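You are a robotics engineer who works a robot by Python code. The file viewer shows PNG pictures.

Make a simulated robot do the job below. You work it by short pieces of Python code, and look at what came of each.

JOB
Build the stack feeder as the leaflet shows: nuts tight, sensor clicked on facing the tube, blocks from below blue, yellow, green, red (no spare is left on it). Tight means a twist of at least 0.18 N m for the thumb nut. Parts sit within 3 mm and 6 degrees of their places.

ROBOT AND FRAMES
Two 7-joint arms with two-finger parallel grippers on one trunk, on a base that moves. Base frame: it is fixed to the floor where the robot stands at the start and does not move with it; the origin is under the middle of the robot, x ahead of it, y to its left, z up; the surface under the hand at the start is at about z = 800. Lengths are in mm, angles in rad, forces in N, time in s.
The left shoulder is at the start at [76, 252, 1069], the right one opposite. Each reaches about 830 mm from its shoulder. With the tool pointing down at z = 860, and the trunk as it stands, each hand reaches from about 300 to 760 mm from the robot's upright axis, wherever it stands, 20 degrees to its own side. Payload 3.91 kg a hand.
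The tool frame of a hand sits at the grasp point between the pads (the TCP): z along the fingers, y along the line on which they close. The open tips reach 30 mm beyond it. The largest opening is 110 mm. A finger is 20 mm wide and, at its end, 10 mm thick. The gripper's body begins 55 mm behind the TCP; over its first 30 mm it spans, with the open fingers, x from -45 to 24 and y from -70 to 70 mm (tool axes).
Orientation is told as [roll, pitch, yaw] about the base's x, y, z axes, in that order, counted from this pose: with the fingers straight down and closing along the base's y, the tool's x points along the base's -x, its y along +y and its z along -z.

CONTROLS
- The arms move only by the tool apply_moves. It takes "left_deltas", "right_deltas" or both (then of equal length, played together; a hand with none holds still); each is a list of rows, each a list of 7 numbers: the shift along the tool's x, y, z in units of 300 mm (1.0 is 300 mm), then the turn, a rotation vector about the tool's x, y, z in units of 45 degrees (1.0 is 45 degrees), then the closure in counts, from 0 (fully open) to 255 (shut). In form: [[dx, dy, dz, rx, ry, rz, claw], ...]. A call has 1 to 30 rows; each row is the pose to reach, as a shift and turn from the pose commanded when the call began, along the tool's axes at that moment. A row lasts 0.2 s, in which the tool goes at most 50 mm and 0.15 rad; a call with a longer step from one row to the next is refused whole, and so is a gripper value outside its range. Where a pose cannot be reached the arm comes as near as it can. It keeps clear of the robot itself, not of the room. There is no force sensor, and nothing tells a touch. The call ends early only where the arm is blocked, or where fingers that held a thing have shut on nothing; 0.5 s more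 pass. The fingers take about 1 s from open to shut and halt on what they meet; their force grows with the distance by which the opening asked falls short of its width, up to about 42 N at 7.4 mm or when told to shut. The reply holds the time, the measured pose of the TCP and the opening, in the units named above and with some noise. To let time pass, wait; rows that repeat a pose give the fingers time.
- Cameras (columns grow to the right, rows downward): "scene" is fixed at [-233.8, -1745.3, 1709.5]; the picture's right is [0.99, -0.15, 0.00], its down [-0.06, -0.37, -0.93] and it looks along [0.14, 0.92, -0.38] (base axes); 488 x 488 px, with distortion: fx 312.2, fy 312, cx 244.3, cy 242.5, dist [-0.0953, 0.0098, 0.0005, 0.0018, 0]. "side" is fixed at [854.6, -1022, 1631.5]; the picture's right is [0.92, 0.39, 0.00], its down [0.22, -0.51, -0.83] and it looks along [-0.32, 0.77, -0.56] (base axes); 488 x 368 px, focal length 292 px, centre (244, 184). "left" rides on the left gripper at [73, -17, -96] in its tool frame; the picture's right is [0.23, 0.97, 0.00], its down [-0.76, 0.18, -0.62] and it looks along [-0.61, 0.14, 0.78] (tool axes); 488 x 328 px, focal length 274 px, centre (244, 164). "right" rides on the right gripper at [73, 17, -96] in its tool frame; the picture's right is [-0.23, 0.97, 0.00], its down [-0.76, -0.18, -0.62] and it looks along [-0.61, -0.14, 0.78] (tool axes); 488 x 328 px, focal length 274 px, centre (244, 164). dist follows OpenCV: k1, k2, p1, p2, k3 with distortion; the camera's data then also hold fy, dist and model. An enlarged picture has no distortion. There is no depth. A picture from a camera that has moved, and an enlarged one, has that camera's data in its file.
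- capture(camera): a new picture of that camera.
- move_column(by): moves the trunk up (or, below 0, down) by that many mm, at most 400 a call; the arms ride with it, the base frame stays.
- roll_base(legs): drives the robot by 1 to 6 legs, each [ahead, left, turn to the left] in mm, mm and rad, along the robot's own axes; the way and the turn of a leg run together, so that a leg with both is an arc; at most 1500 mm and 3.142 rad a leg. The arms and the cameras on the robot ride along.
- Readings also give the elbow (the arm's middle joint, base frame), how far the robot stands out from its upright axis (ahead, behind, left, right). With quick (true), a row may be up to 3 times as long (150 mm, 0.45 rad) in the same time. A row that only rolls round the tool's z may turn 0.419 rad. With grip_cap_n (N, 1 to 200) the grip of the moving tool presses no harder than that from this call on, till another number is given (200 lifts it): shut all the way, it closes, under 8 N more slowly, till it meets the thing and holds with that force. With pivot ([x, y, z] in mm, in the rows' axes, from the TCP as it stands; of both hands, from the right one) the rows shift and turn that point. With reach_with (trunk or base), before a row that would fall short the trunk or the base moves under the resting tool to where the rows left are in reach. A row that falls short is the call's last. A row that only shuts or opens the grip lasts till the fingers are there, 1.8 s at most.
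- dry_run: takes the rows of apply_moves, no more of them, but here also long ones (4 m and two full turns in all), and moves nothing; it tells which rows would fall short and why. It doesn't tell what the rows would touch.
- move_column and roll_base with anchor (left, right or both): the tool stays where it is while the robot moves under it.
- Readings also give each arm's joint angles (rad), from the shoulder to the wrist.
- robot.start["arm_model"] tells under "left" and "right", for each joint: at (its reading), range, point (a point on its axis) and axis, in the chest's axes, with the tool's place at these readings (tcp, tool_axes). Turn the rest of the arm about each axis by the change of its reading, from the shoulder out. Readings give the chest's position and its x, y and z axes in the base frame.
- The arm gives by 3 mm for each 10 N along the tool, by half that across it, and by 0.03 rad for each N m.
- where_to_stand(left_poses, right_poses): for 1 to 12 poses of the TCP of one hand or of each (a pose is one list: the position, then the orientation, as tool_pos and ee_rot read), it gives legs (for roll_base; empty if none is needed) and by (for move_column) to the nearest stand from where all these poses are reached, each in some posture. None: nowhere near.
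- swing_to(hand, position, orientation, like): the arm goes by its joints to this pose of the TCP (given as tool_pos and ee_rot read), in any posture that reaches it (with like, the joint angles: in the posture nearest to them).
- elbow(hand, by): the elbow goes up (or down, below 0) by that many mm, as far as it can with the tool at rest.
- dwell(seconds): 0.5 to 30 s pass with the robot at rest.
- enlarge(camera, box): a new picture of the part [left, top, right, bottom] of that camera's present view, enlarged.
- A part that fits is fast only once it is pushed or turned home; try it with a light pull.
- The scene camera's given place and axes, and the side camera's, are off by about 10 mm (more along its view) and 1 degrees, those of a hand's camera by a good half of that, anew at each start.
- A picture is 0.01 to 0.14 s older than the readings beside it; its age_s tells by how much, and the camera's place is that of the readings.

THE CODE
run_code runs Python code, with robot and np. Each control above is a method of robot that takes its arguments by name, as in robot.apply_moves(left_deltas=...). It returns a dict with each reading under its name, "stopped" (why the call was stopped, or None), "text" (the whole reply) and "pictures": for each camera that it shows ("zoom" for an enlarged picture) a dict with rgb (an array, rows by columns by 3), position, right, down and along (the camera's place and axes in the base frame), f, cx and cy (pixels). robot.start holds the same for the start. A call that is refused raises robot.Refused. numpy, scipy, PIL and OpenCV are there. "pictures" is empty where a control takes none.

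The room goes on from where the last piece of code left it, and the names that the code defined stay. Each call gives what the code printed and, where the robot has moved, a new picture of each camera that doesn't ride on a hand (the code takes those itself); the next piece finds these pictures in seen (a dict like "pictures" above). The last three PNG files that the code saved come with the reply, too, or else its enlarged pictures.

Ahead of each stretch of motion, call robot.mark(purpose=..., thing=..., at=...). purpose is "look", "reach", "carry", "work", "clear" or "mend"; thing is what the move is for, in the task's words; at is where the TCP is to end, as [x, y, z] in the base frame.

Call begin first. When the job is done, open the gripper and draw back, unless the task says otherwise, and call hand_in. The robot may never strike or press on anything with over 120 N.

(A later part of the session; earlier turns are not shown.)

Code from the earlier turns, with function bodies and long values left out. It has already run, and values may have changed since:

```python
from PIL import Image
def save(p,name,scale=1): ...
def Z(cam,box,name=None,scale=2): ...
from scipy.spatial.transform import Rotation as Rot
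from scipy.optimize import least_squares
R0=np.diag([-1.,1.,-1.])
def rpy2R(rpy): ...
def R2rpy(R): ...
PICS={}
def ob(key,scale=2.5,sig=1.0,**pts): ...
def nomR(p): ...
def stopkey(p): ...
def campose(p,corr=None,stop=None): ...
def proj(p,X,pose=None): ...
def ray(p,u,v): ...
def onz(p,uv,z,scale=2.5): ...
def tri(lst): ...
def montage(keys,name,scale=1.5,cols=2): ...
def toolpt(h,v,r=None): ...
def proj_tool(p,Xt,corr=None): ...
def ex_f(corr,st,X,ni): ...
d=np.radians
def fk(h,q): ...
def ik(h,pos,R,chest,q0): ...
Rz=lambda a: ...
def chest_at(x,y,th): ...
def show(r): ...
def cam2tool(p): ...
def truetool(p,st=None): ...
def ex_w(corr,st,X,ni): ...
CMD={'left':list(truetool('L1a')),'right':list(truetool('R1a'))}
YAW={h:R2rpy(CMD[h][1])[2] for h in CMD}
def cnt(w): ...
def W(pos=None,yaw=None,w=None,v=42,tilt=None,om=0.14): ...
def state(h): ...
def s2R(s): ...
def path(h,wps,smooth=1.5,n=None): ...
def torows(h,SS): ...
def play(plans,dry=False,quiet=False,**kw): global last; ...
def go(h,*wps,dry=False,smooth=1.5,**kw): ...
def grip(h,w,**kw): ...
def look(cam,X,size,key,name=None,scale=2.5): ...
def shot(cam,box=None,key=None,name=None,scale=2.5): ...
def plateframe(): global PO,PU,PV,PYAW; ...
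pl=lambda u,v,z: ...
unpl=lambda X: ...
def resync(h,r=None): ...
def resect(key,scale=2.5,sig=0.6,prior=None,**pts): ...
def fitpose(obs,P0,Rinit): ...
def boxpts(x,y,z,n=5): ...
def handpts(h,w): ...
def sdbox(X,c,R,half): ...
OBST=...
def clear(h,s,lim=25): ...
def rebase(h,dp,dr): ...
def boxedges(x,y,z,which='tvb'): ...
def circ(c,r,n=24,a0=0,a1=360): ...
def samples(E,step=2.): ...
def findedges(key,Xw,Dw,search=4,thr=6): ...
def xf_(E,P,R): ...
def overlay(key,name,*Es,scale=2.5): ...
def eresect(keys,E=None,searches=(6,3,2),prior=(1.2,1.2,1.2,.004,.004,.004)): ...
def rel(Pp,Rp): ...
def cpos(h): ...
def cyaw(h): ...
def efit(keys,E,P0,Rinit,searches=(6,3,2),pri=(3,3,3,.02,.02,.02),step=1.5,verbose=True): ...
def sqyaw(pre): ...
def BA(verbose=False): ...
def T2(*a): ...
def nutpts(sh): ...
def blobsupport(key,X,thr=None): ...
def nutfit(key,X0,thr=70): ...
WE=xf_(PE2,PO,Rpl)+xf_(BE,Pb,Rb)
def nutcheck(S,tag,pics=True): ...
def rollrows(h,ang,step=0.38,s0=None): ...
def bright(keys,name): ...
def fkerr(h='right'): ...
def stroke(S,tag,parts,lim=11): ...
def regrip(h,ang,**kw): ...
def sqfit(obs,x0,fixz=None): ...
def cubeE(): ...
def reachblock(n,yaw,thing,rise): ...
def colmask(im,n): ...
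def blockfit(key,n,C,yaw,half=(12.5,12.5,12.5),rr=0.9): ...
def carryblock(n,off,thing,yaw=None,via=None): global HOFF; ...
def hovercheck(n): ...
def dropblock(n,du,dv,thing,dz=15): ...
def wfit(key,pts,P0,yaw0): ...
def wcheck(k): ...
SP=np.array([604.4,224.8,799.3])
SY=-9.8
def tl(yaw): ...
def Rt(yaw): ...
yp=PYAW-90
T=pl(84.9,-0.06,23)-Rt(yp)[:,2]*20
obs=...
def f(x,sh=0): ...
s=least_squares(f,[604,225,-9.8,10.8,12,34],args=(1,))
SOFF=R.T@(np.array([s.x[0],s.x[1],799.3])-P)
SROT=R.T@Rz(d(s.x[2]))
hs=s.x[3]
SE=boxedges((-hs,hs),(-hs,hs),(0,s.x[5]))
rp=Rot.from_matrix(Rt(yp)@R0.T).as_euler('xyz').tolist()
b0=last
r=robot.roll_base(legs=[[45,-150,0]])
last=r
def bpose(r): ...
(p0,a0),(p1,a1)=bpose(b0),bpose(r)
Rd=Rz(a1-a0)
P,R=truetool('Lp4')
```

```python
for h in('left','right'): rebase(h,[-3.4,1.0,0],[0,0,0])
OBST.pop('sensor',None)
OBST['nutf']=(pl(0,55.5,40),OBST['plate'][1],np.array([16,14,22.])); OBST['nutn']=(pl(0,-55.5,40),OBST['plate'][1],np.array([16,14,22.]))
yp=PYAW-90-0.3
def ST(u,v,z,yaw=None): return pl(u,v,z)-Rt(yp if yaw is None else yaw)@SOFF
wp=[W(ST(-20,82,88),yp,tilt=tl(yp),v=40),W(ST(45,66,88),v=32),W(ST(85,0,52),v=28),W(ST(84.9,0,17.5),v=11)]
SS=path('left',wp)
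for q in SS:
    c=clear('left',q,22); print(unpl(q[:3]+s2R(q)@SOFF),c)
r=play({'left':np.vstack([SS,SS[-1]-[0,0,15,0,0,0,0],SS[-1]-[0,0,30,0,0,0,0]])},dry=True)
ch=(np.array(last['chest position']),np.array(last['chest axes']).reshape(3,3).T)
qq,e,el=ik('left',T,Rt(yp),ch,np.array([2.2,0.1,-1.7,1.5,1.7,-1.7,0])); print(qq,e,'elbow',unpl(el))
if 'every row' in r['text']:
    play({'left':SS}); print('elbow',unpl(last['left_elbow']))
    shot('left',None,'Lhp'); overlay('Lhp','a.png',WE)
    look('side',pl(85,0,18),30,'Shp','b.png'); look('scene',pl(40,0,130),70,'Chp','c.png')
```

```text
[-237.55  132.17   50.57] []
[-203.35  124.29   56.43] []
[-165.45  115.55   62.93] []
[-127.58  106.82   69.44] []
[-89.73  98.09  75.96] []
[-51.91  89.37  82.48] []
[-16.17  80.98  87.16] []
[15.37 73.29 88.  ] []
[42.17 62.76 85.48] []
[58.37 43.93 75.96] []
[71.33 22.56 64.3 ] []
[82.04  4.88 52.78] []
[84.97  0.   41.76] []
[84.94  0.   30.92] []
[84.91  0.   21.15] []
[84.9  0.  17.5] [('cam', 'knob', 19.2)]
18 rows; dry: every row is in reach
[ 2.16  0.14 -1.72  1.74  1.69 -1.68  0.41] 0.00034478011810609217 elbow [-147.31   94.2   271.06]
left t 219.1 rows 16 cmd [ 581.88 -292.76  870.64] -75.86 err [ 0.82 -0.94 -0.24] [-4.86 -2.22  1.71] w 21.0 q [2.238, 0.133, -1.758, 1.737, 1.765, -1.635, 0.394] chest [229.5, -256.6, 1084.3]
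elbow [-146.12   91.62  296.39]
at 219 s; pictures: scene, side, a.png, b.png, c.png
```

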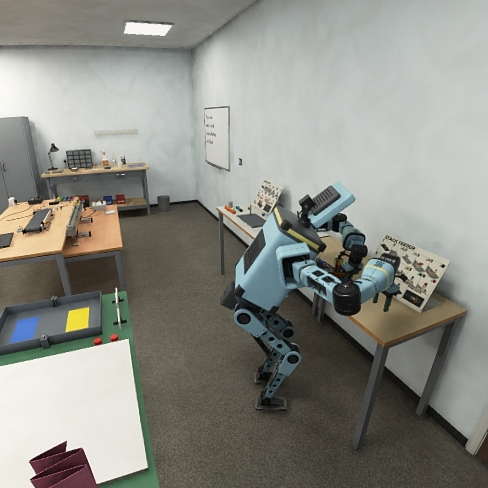

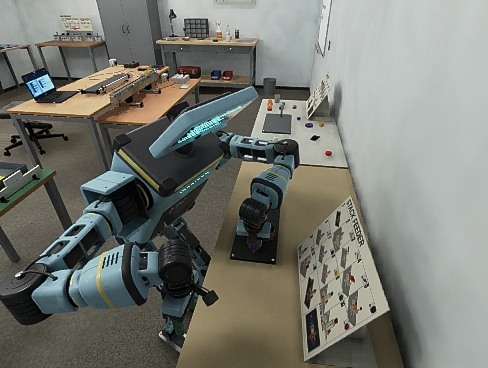

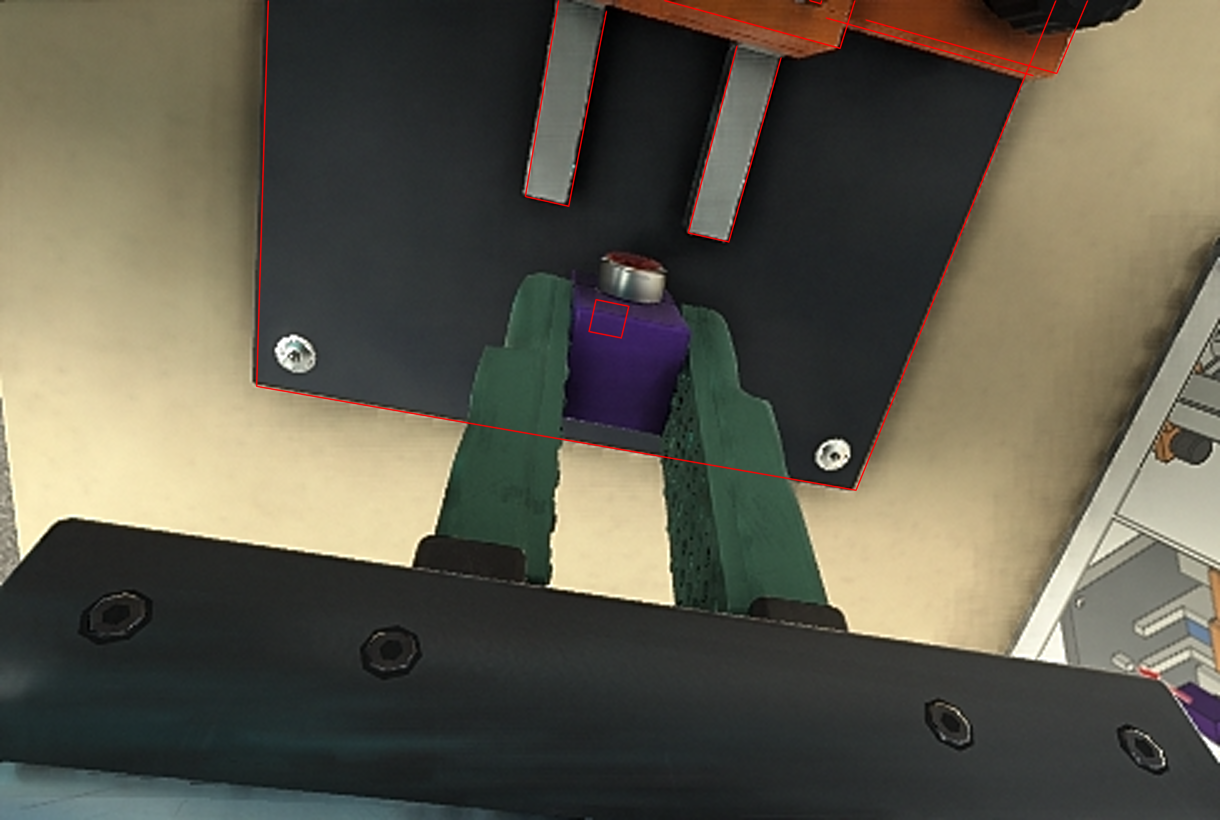

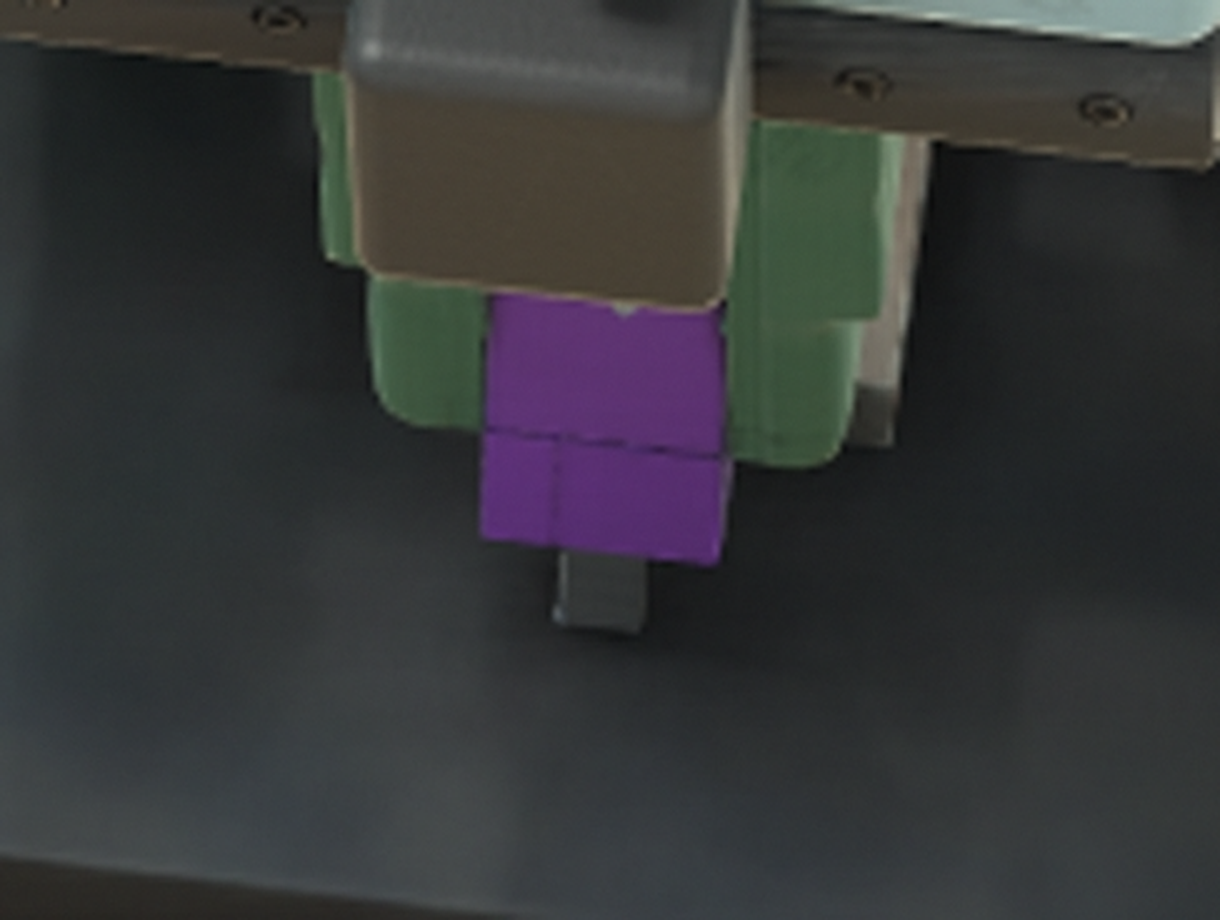

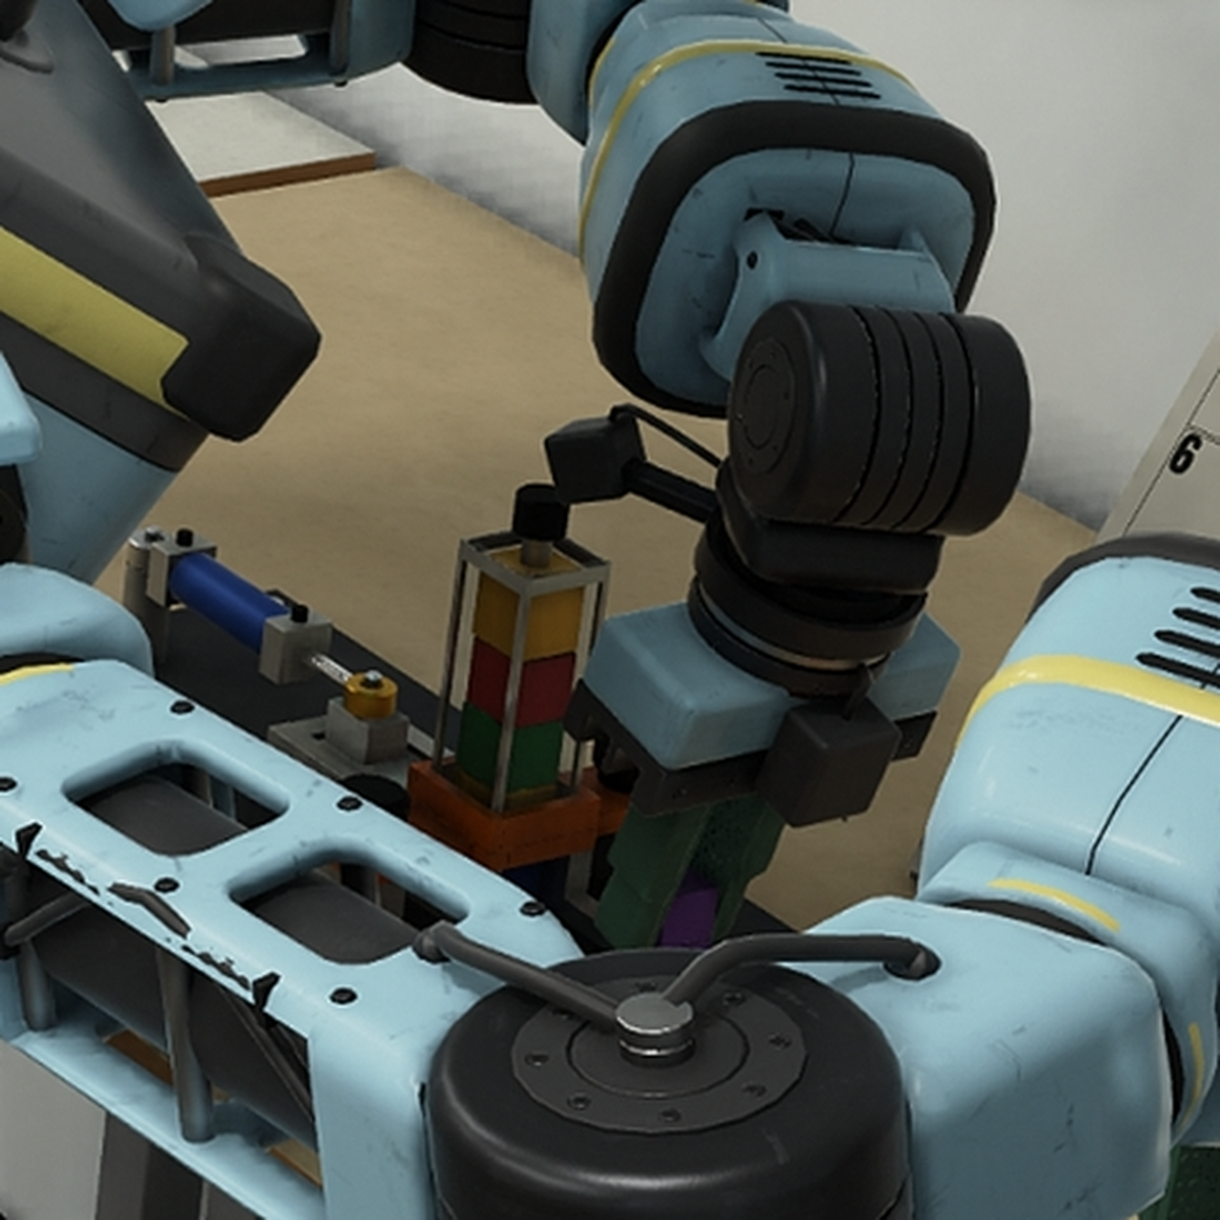

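```python
PEG=xf_(boxedges((80.9,88.9),(-4.06,3.94),(0,12.1)),PO,OBST['plate'][1])
WE2=WE[:3]+WE[6:12]
def scheck(k,prior=(1.5,1.5,2,.005,.005,.005),pics=True,E=None):
    shot('left',None,k); shot('left',[90,20,360,201],k+'m'); eresect([k,k+'m'],E or WE2,prior=prior); P,R=truetool(k); X=P+R@SOFF; Rs=R@SROT; q=unpl(X)
    print('sensor bottom',q,'axis tilt u,v mrad',1000*Rs[:,2]@PU,1000*Rs[:,2]@PV,'yaw',np.degrees(np.arctan2(Rs[1,0],Rs[0,0]))-PYAW)
    shot('left',[202,92,292,182],k+'z'); look('side',pl(85,0,18),30,k+'S')
    if pics:
        overlay(k+'z','a.png',PEG+WE2,xf_(SE,X,Rs)); overlay(k+'S','b.png',PEG+WE2,xf_(SE,X,Rs))
    return q
q=scheck('Lhp'); overlay('Lhpm','c.png',WE2)
overlay('Ldrd','d.png',PEG+WE2); im=Image.open('d.png').crop((350,450,750,800)).resize((1200,1050),Image.BICUBIC); im.save('a.png')
```

```text
eresect ['Lhp', 'Lhpm'] tool-cmd [ 0.65  0.05 -0.42] [-1.79 -2.19  5.94] n 429 med 0.15798807068630355
sensor bottom [85.11  0.67 17.07] axis tilt u,v mrad -2.271437602362234 -1.6774297057339724 yaw 0.5013496516664713
at 219 s; pictures: c.png, d.png, a.png
```

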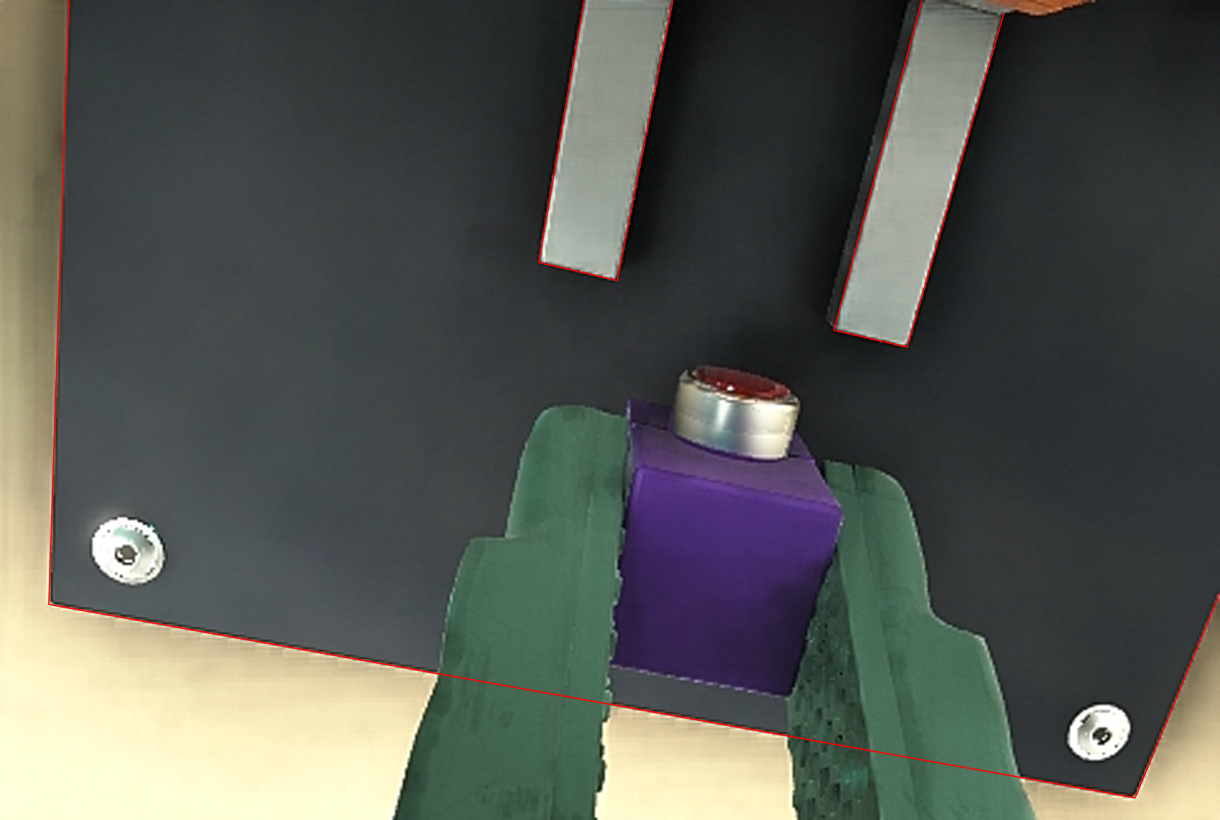

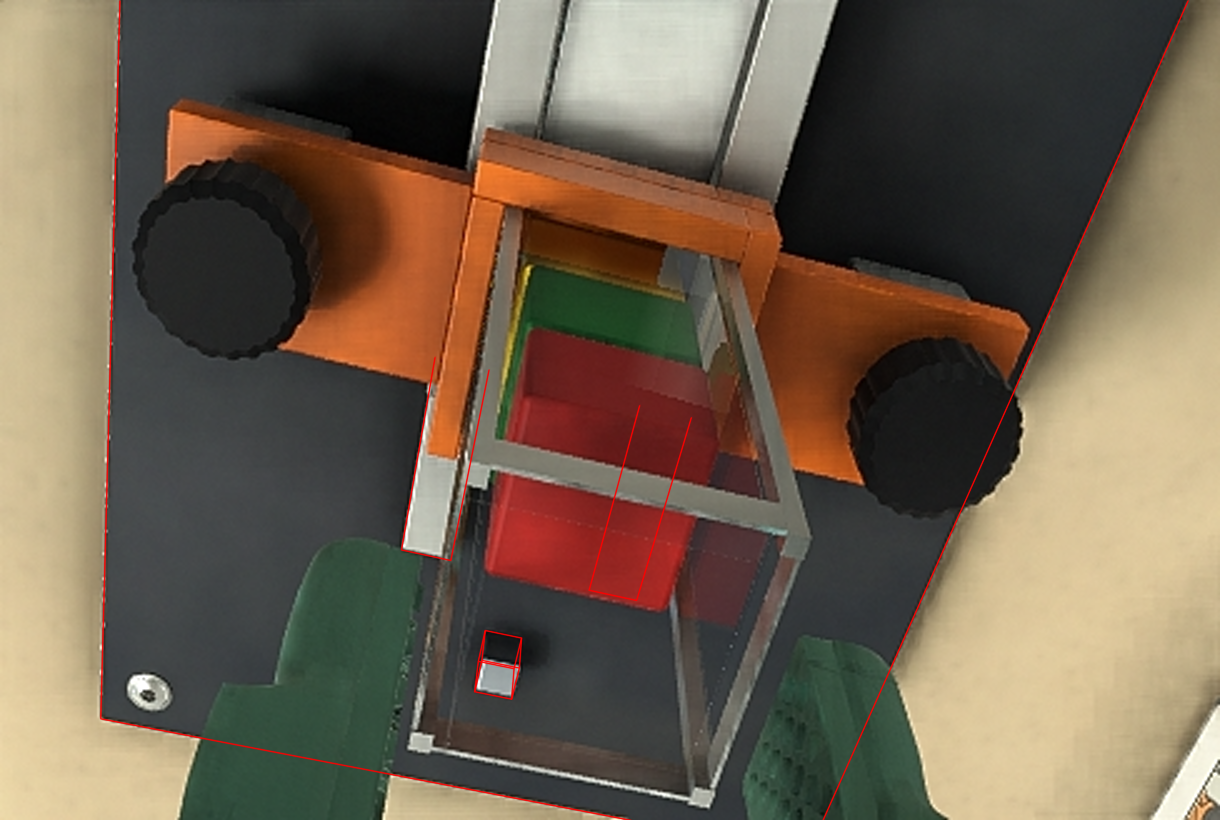

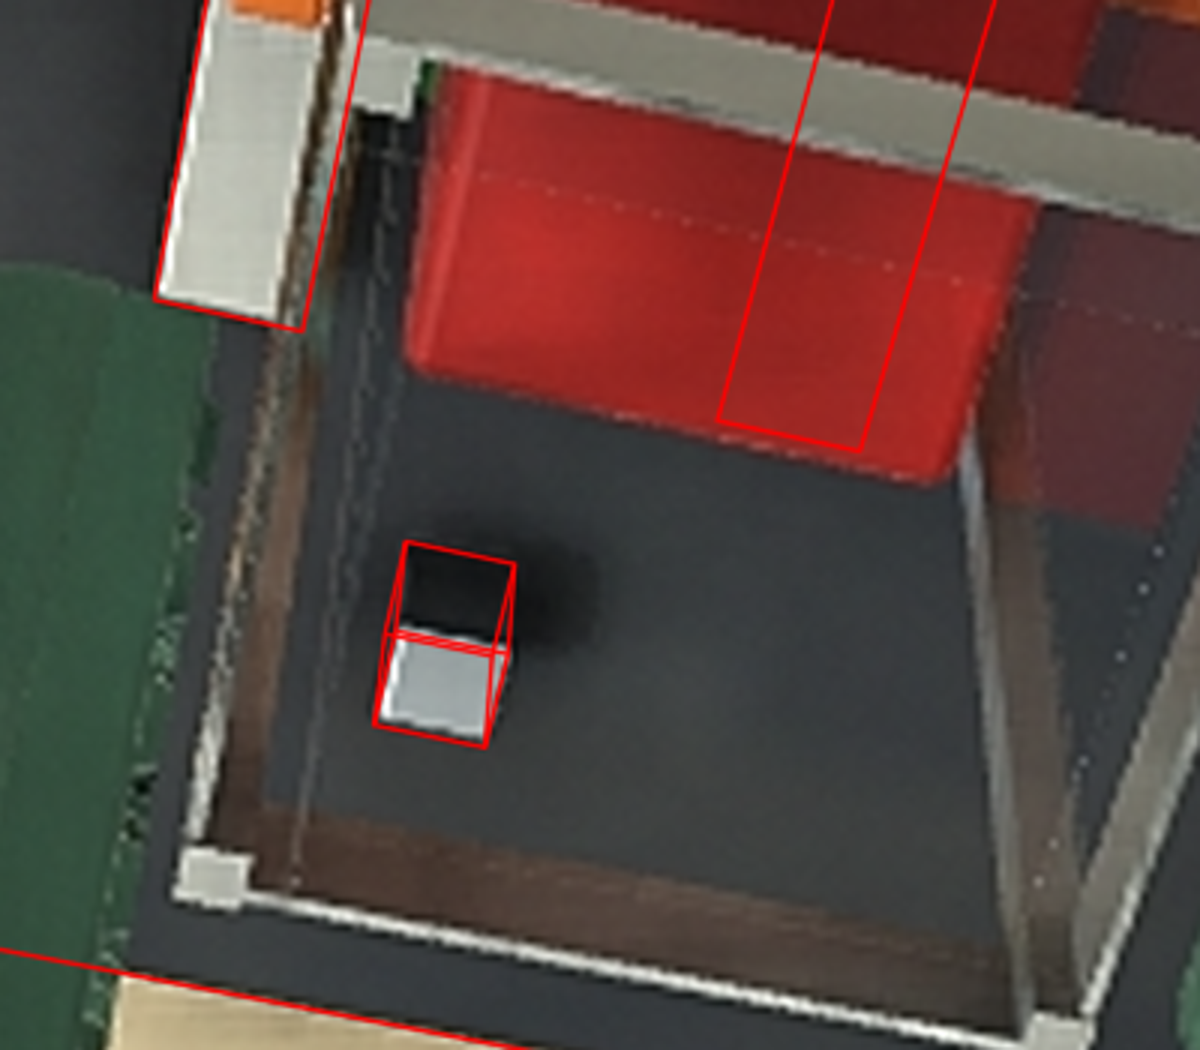

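View /tmp/b.png

```text
The path /tmp/b.png does not exist. Please provide a valid path.
```

```python
P,R=truetool('Lhp'); X=P+R@SOFF; Rs=R@SROT
overlay('Lhpz','a.png',PEG+WE2,xf_(SE,X,Rs)); overlay('LhpS','b.png',PEG+WE2,xf_(SE,X,Rs))
```

```text
at 219 s; pictures: a.png, b.png
```

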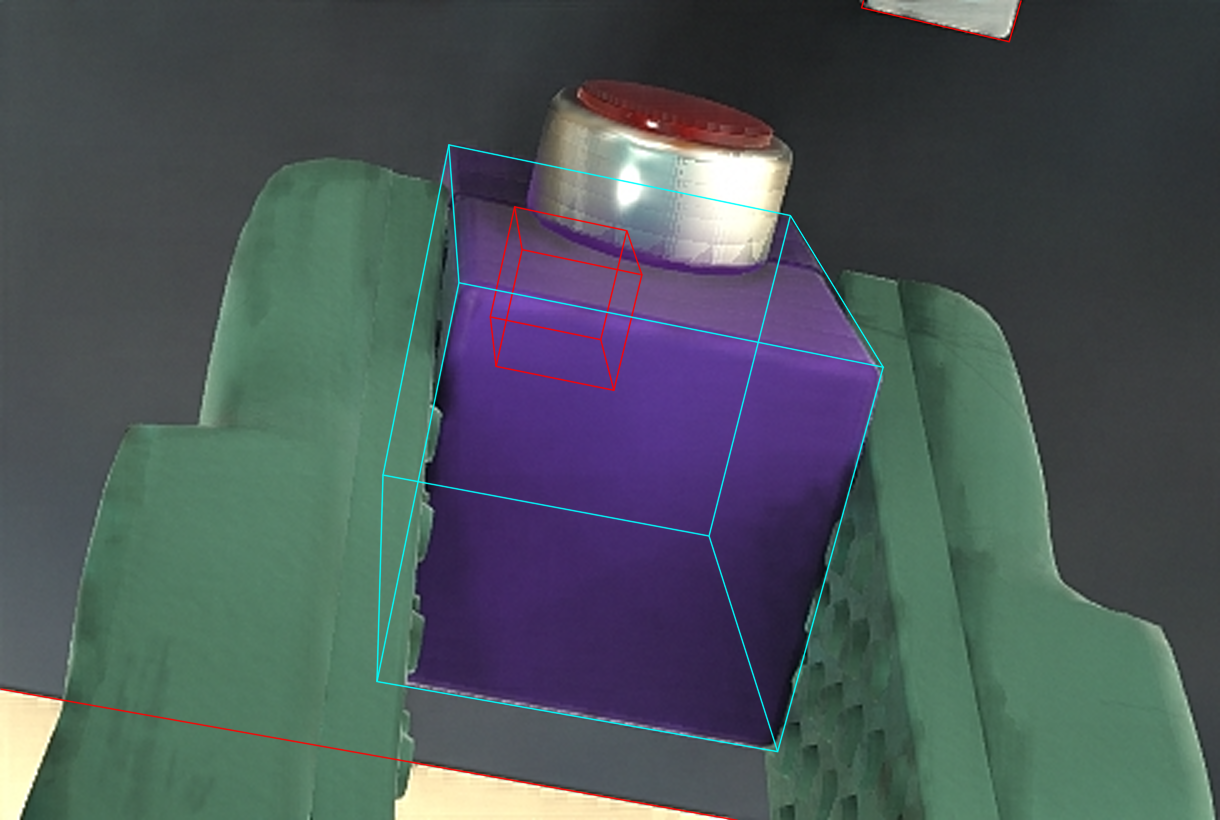

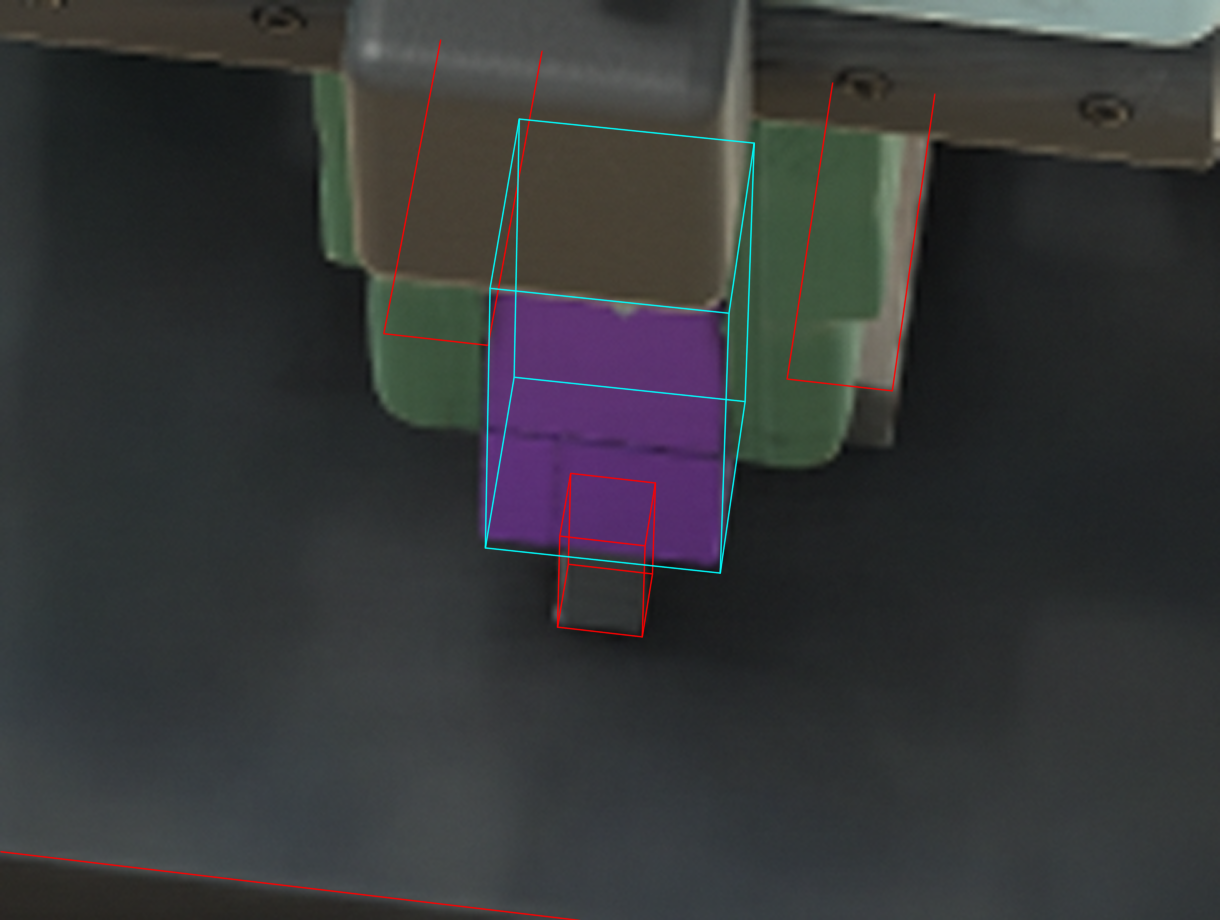

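```python
P0=cpos('left'); dl=PU*-0.15+PV*-0.5
go('left',W(P0+dl+[0,0,-2.5],v=3),W(P0+dl+[0,0,-10.3],v=3))
q=scheck('Lip',prior=(1.5,1.5,4,.005,.005,.005))
```

```text
left t 220.3 rows 5 cmd [ 581.36 -292.74  860.34] -75.86 err [-0.96 -0.16  0.76] [-4.62 -3.15  1.43] w 21.0 q [2.222, 0.133, -1.77, 1.742, 1.745, -1.623, 0.401] chest [229.7, -256.7, 1084.3]
eresect ['Lip', 'Lipm'] tool-cmd [ 0.15  0.4  -0.38] [-2.52 -2.48  6.38] n 416 med 0.15682732276596642
sensor bottom [84.52 -0.22  6.81] axis tilt u,v mrad -3.058362904962354 -1.7863721139308568 yaw 0.526530154452157
at 220 s; pictures: scene, side, a.png, b.png
```

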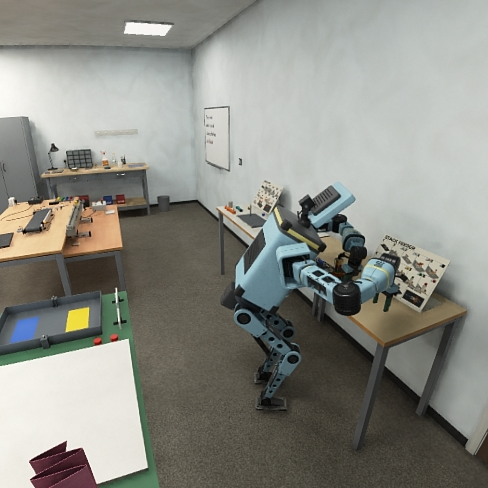

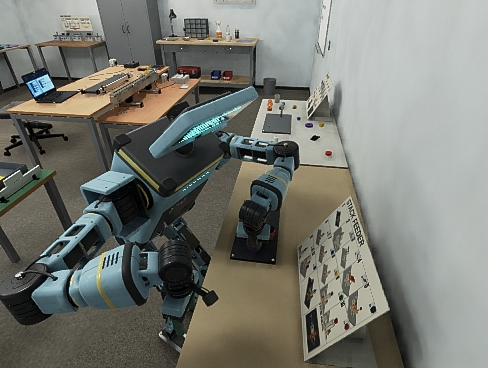

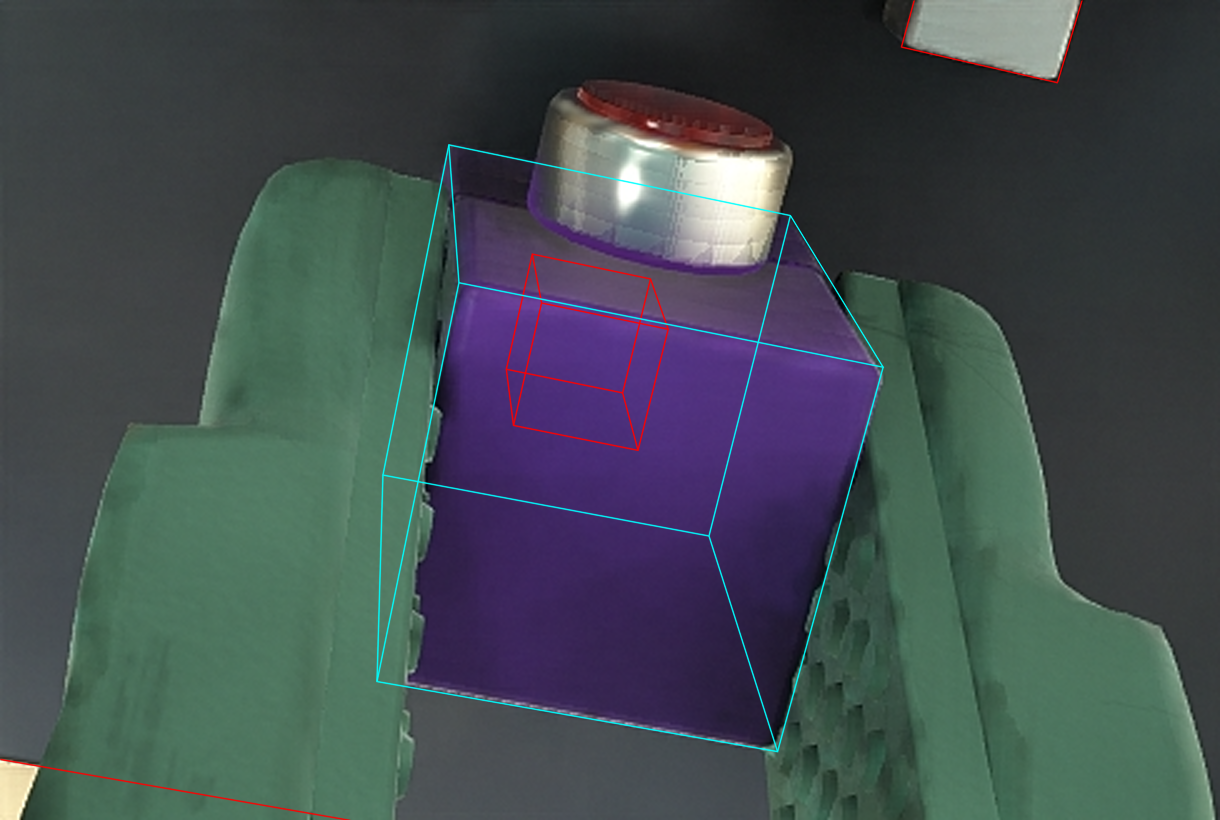

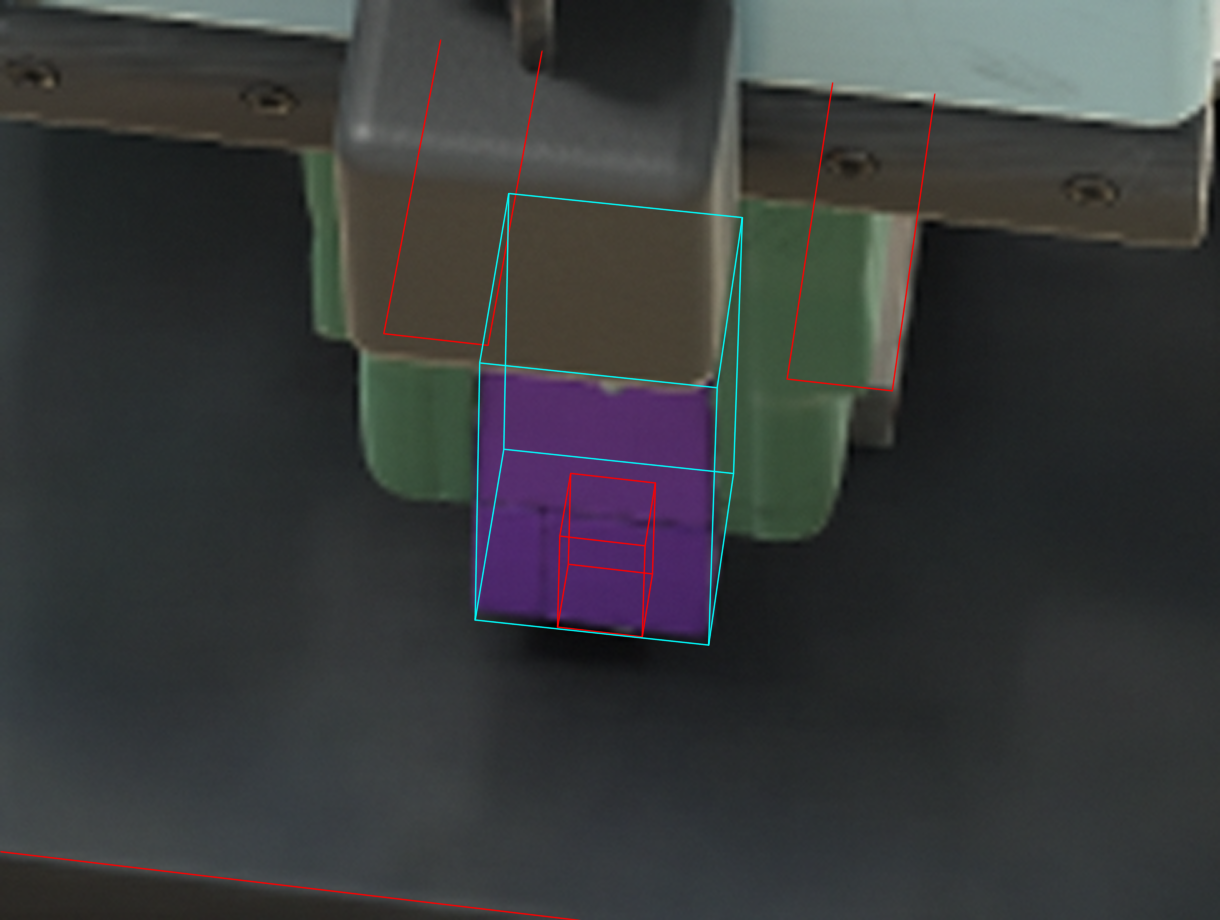

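```python
P0=cpos('left'); dl=PU*0.0+PV*0.3; PSEAT=P0+dl+[0,0,-6.8]
robot.mark(purpose='work',thing='sensor',at=PSEAT.tolist())
go('left',W(PSEAT+[0,0,-6],v=2.2))
q=scheck('Ljp',prior=(1.5,1.5,8,.008,.008,.005))
```

```text
left t 222.0 rows 8 cmd [ 581.65 -292.67  847.54] -75.86 err [-0.95 -1.53  7.16] [ 1.42 -6.58  4.05] w 21.0 q [2.224, 0.122, -1.792, 1.731, 1.744, -1.607, 0.398] chest [229.1, -256.5, 1084.0]
eresect ['Ljp', 'Ljpm'] tool-cmd [ 0.14 -0.14  5.46] [ 4.03 -5.38  5.84] n 361 med 0.15930538924135967
sensor bottom [84.81  0.13 -0.12] axis tilt u,v mrad 2.579727545004056 -6.2115573403959665 yaw 0.49503193337018203
at 222 s; pictures: scene, side, a.png, b.png
```

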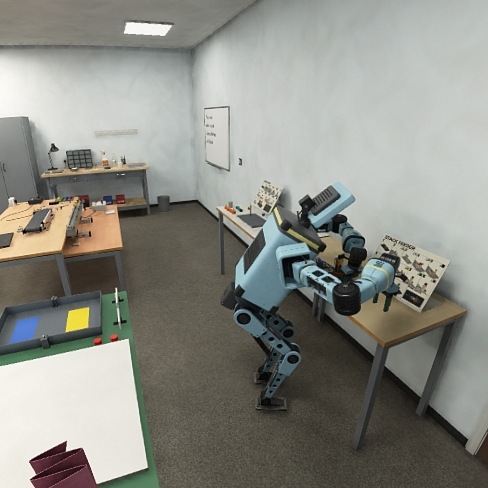

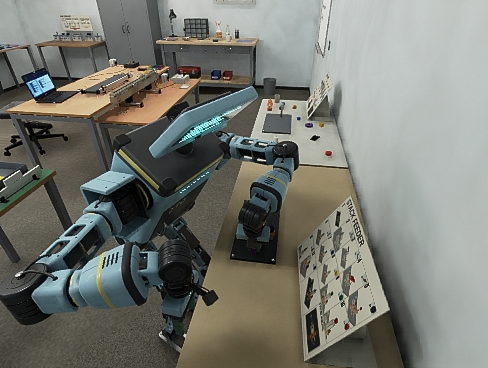

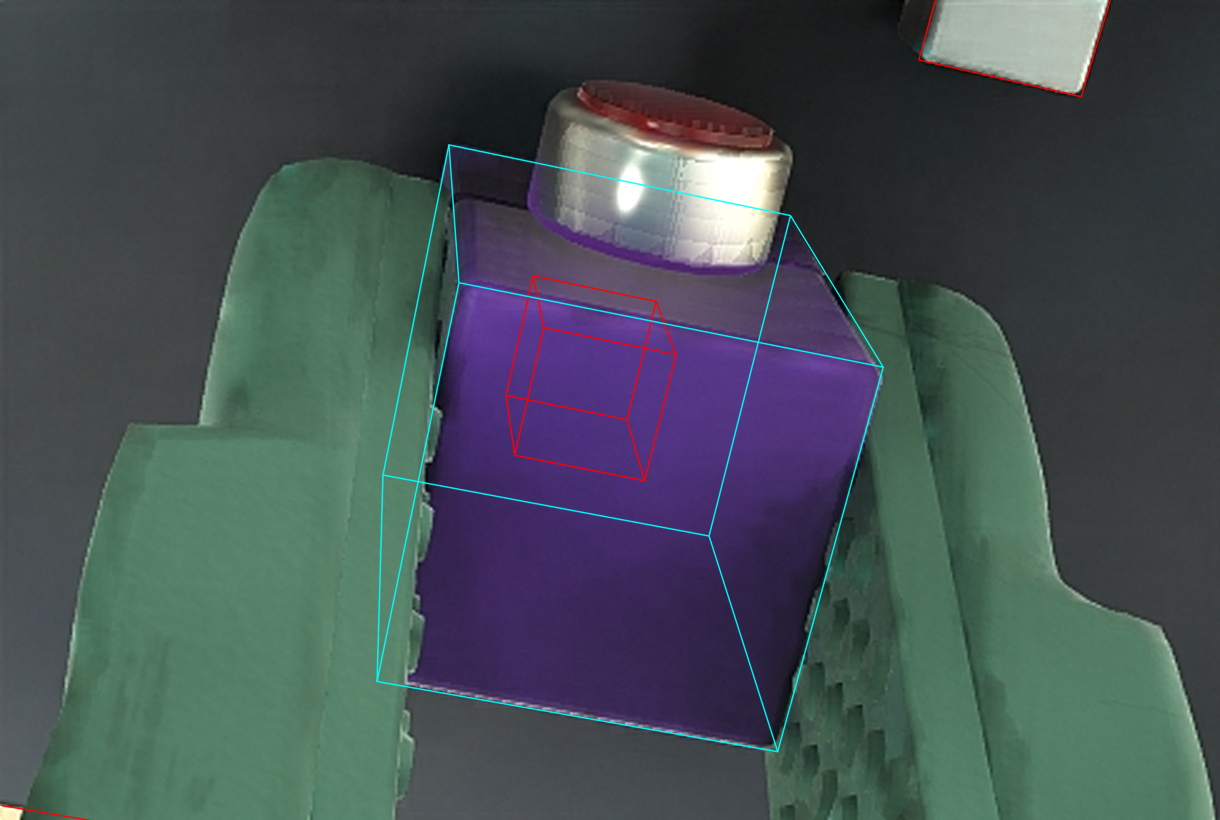

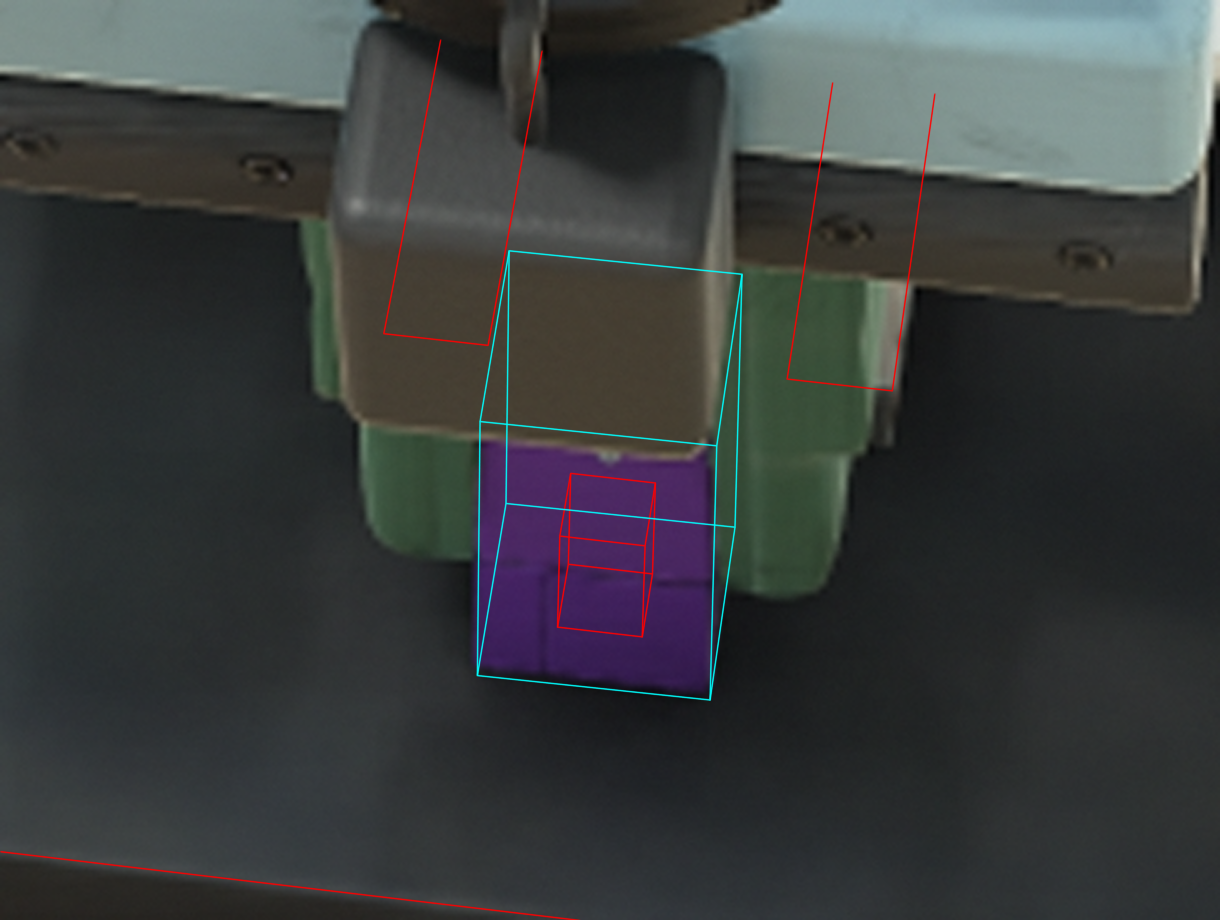

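```python
go('left',W(PSEAT+[0,0,1.6],v=2.5))
q=scheck('Lkp',prior=(1.5,1.5,8,.008,.008,.005))
def lowedge(k):
    im=PICS[k]['rgb'].astype(float); s=(im[:,:,2]-im[:,:,1])[245:295,200:275].mean(1); a,b=s[:8].mean(),s[-8:].mean(); return 245+((s-b)/(a-b)).sum()
print([lowedge(k) for k in('LjpS','LkpS')],'3.0 px per mm')
```

```text
left t 223.2 rows 5 cmd [ 581.65 -292.67  855.14] -75.86 err [-0.85 -1.43 -0.44] [-0.52 -7.08  4.06] w 21.0 q [2.224, 0.126, -1.791, 1.737, 1.744, -1.607, 0.401] chest [229.9, -257.1, 1083.8]
eresect ['Lkp', 'Lkpm'] tool-cmd [ 0.17 -0.14 -2.15] [ 3.62 -4.51  5.84] n 363 med 0.1603281252071569
sensor bottom [84.83  0.11 -0.14] axis tilt u,v mrad 2.3969926162936726 -5.26365013247739 yaw 0.49494865600299676
[np.float64(270.44984867475773), np.float64(270.3940076731015)] 3.0 px per mm
at 223 s; pictures: scene, side, a.png, b.png
```

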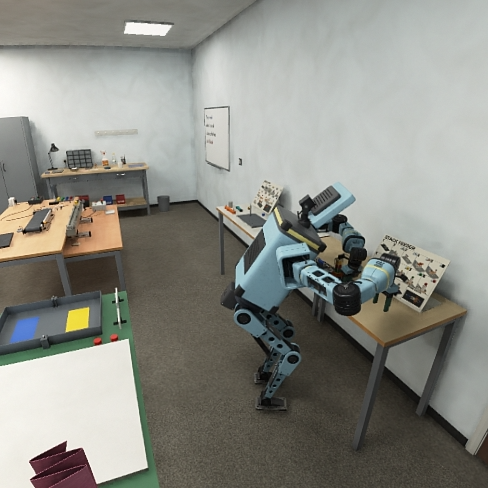

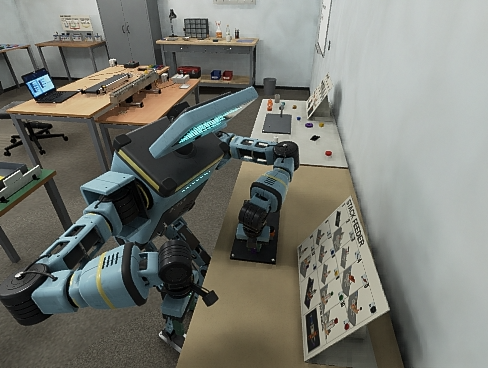

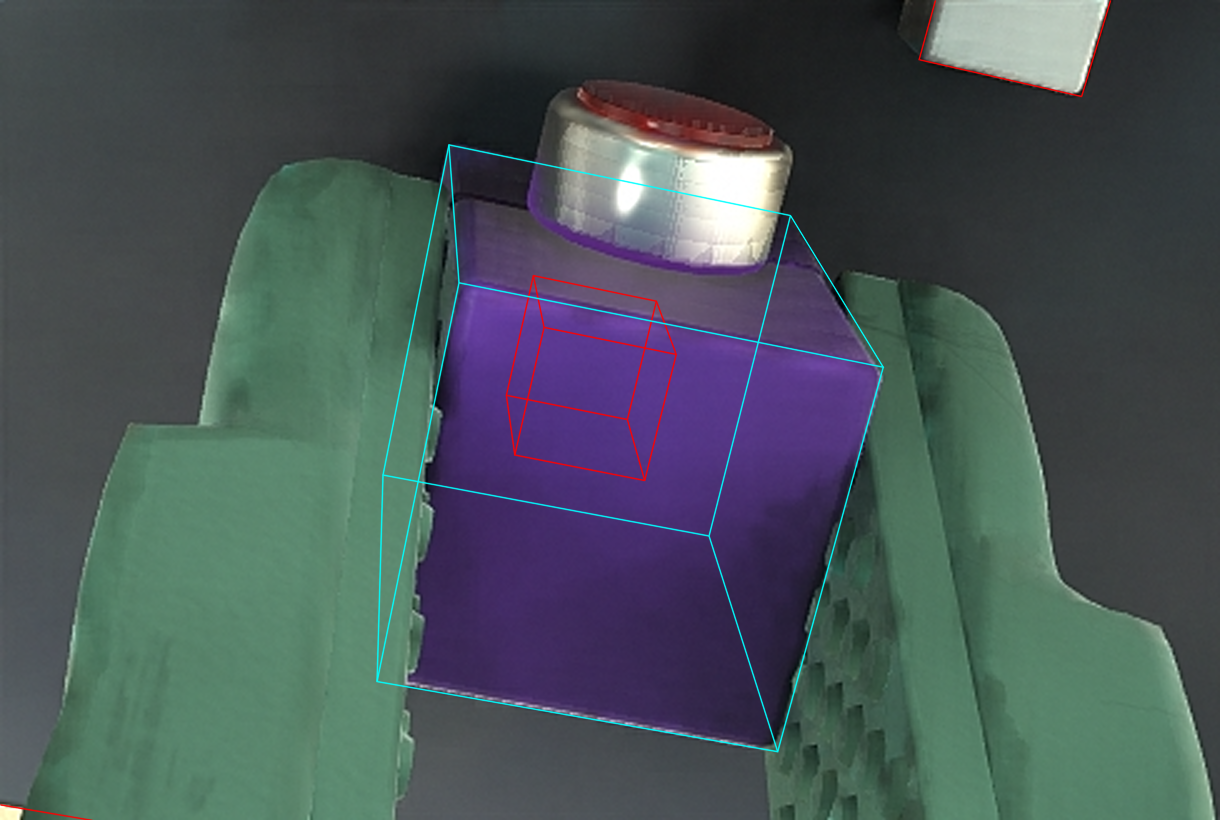

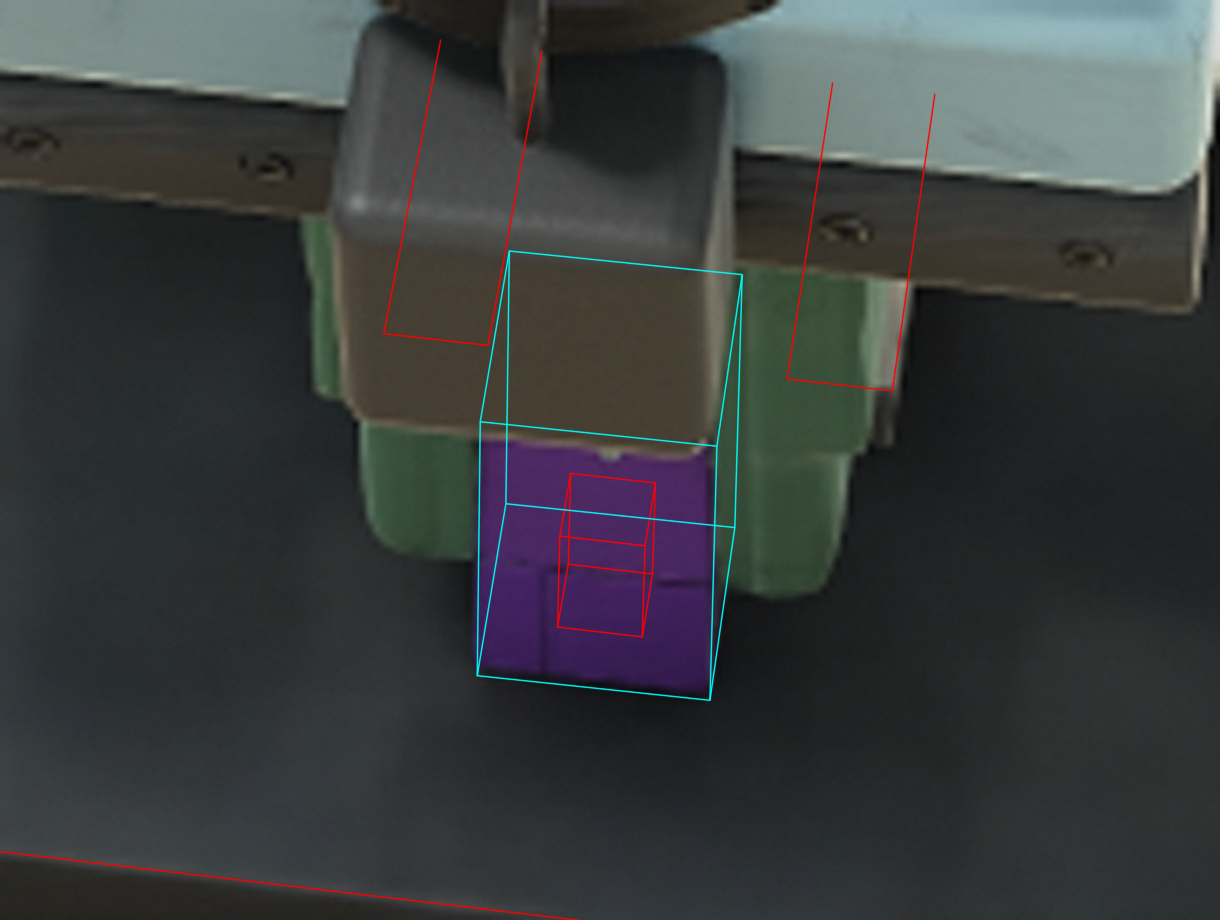

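```python
go('left',W(PSEAT+[0,0,2.6],v=2.5))
q=scheck('Llp',prior=(1.5,1.5,8,.008,.008,.005),pics=False)
print([lowedge(k) for k in('LjpS','LkpS','LlpS')],'3.0 px per mm'); save(PICS['LlpS'],'a.png',2.5)
```

```text
left t 224.0 rows 2 cmd [ 581.65 -292.67  856.14] -75.86 err [-0.35 -0.63 -0.14] [-3.17 -4.78  3.88] w 21.0 q [2.225, 0.127, -1.787, 1.74, 1.745, -1.607, 0.401] chest [229.6, -256.8, 1083.9]
eresect ['Llp', 'Llpm'] tool-cmd [-0.29  0.24 -0.74] [ 0.86 -6.17  5.54] n 404 med 0.1638098476086873
sensor bottom [84.48 -0.19  2.26] axis tilt u,v mrad -0.6889690451707234 -6.190706036820681 yaw 0.4783459618686212
[np.float64(270.44984867475773), np.float64(270.3940076731015), np.float64(263.0282422451994)] 3.0 px per mm
at 224 s; pictures: scene, side, a.png
```

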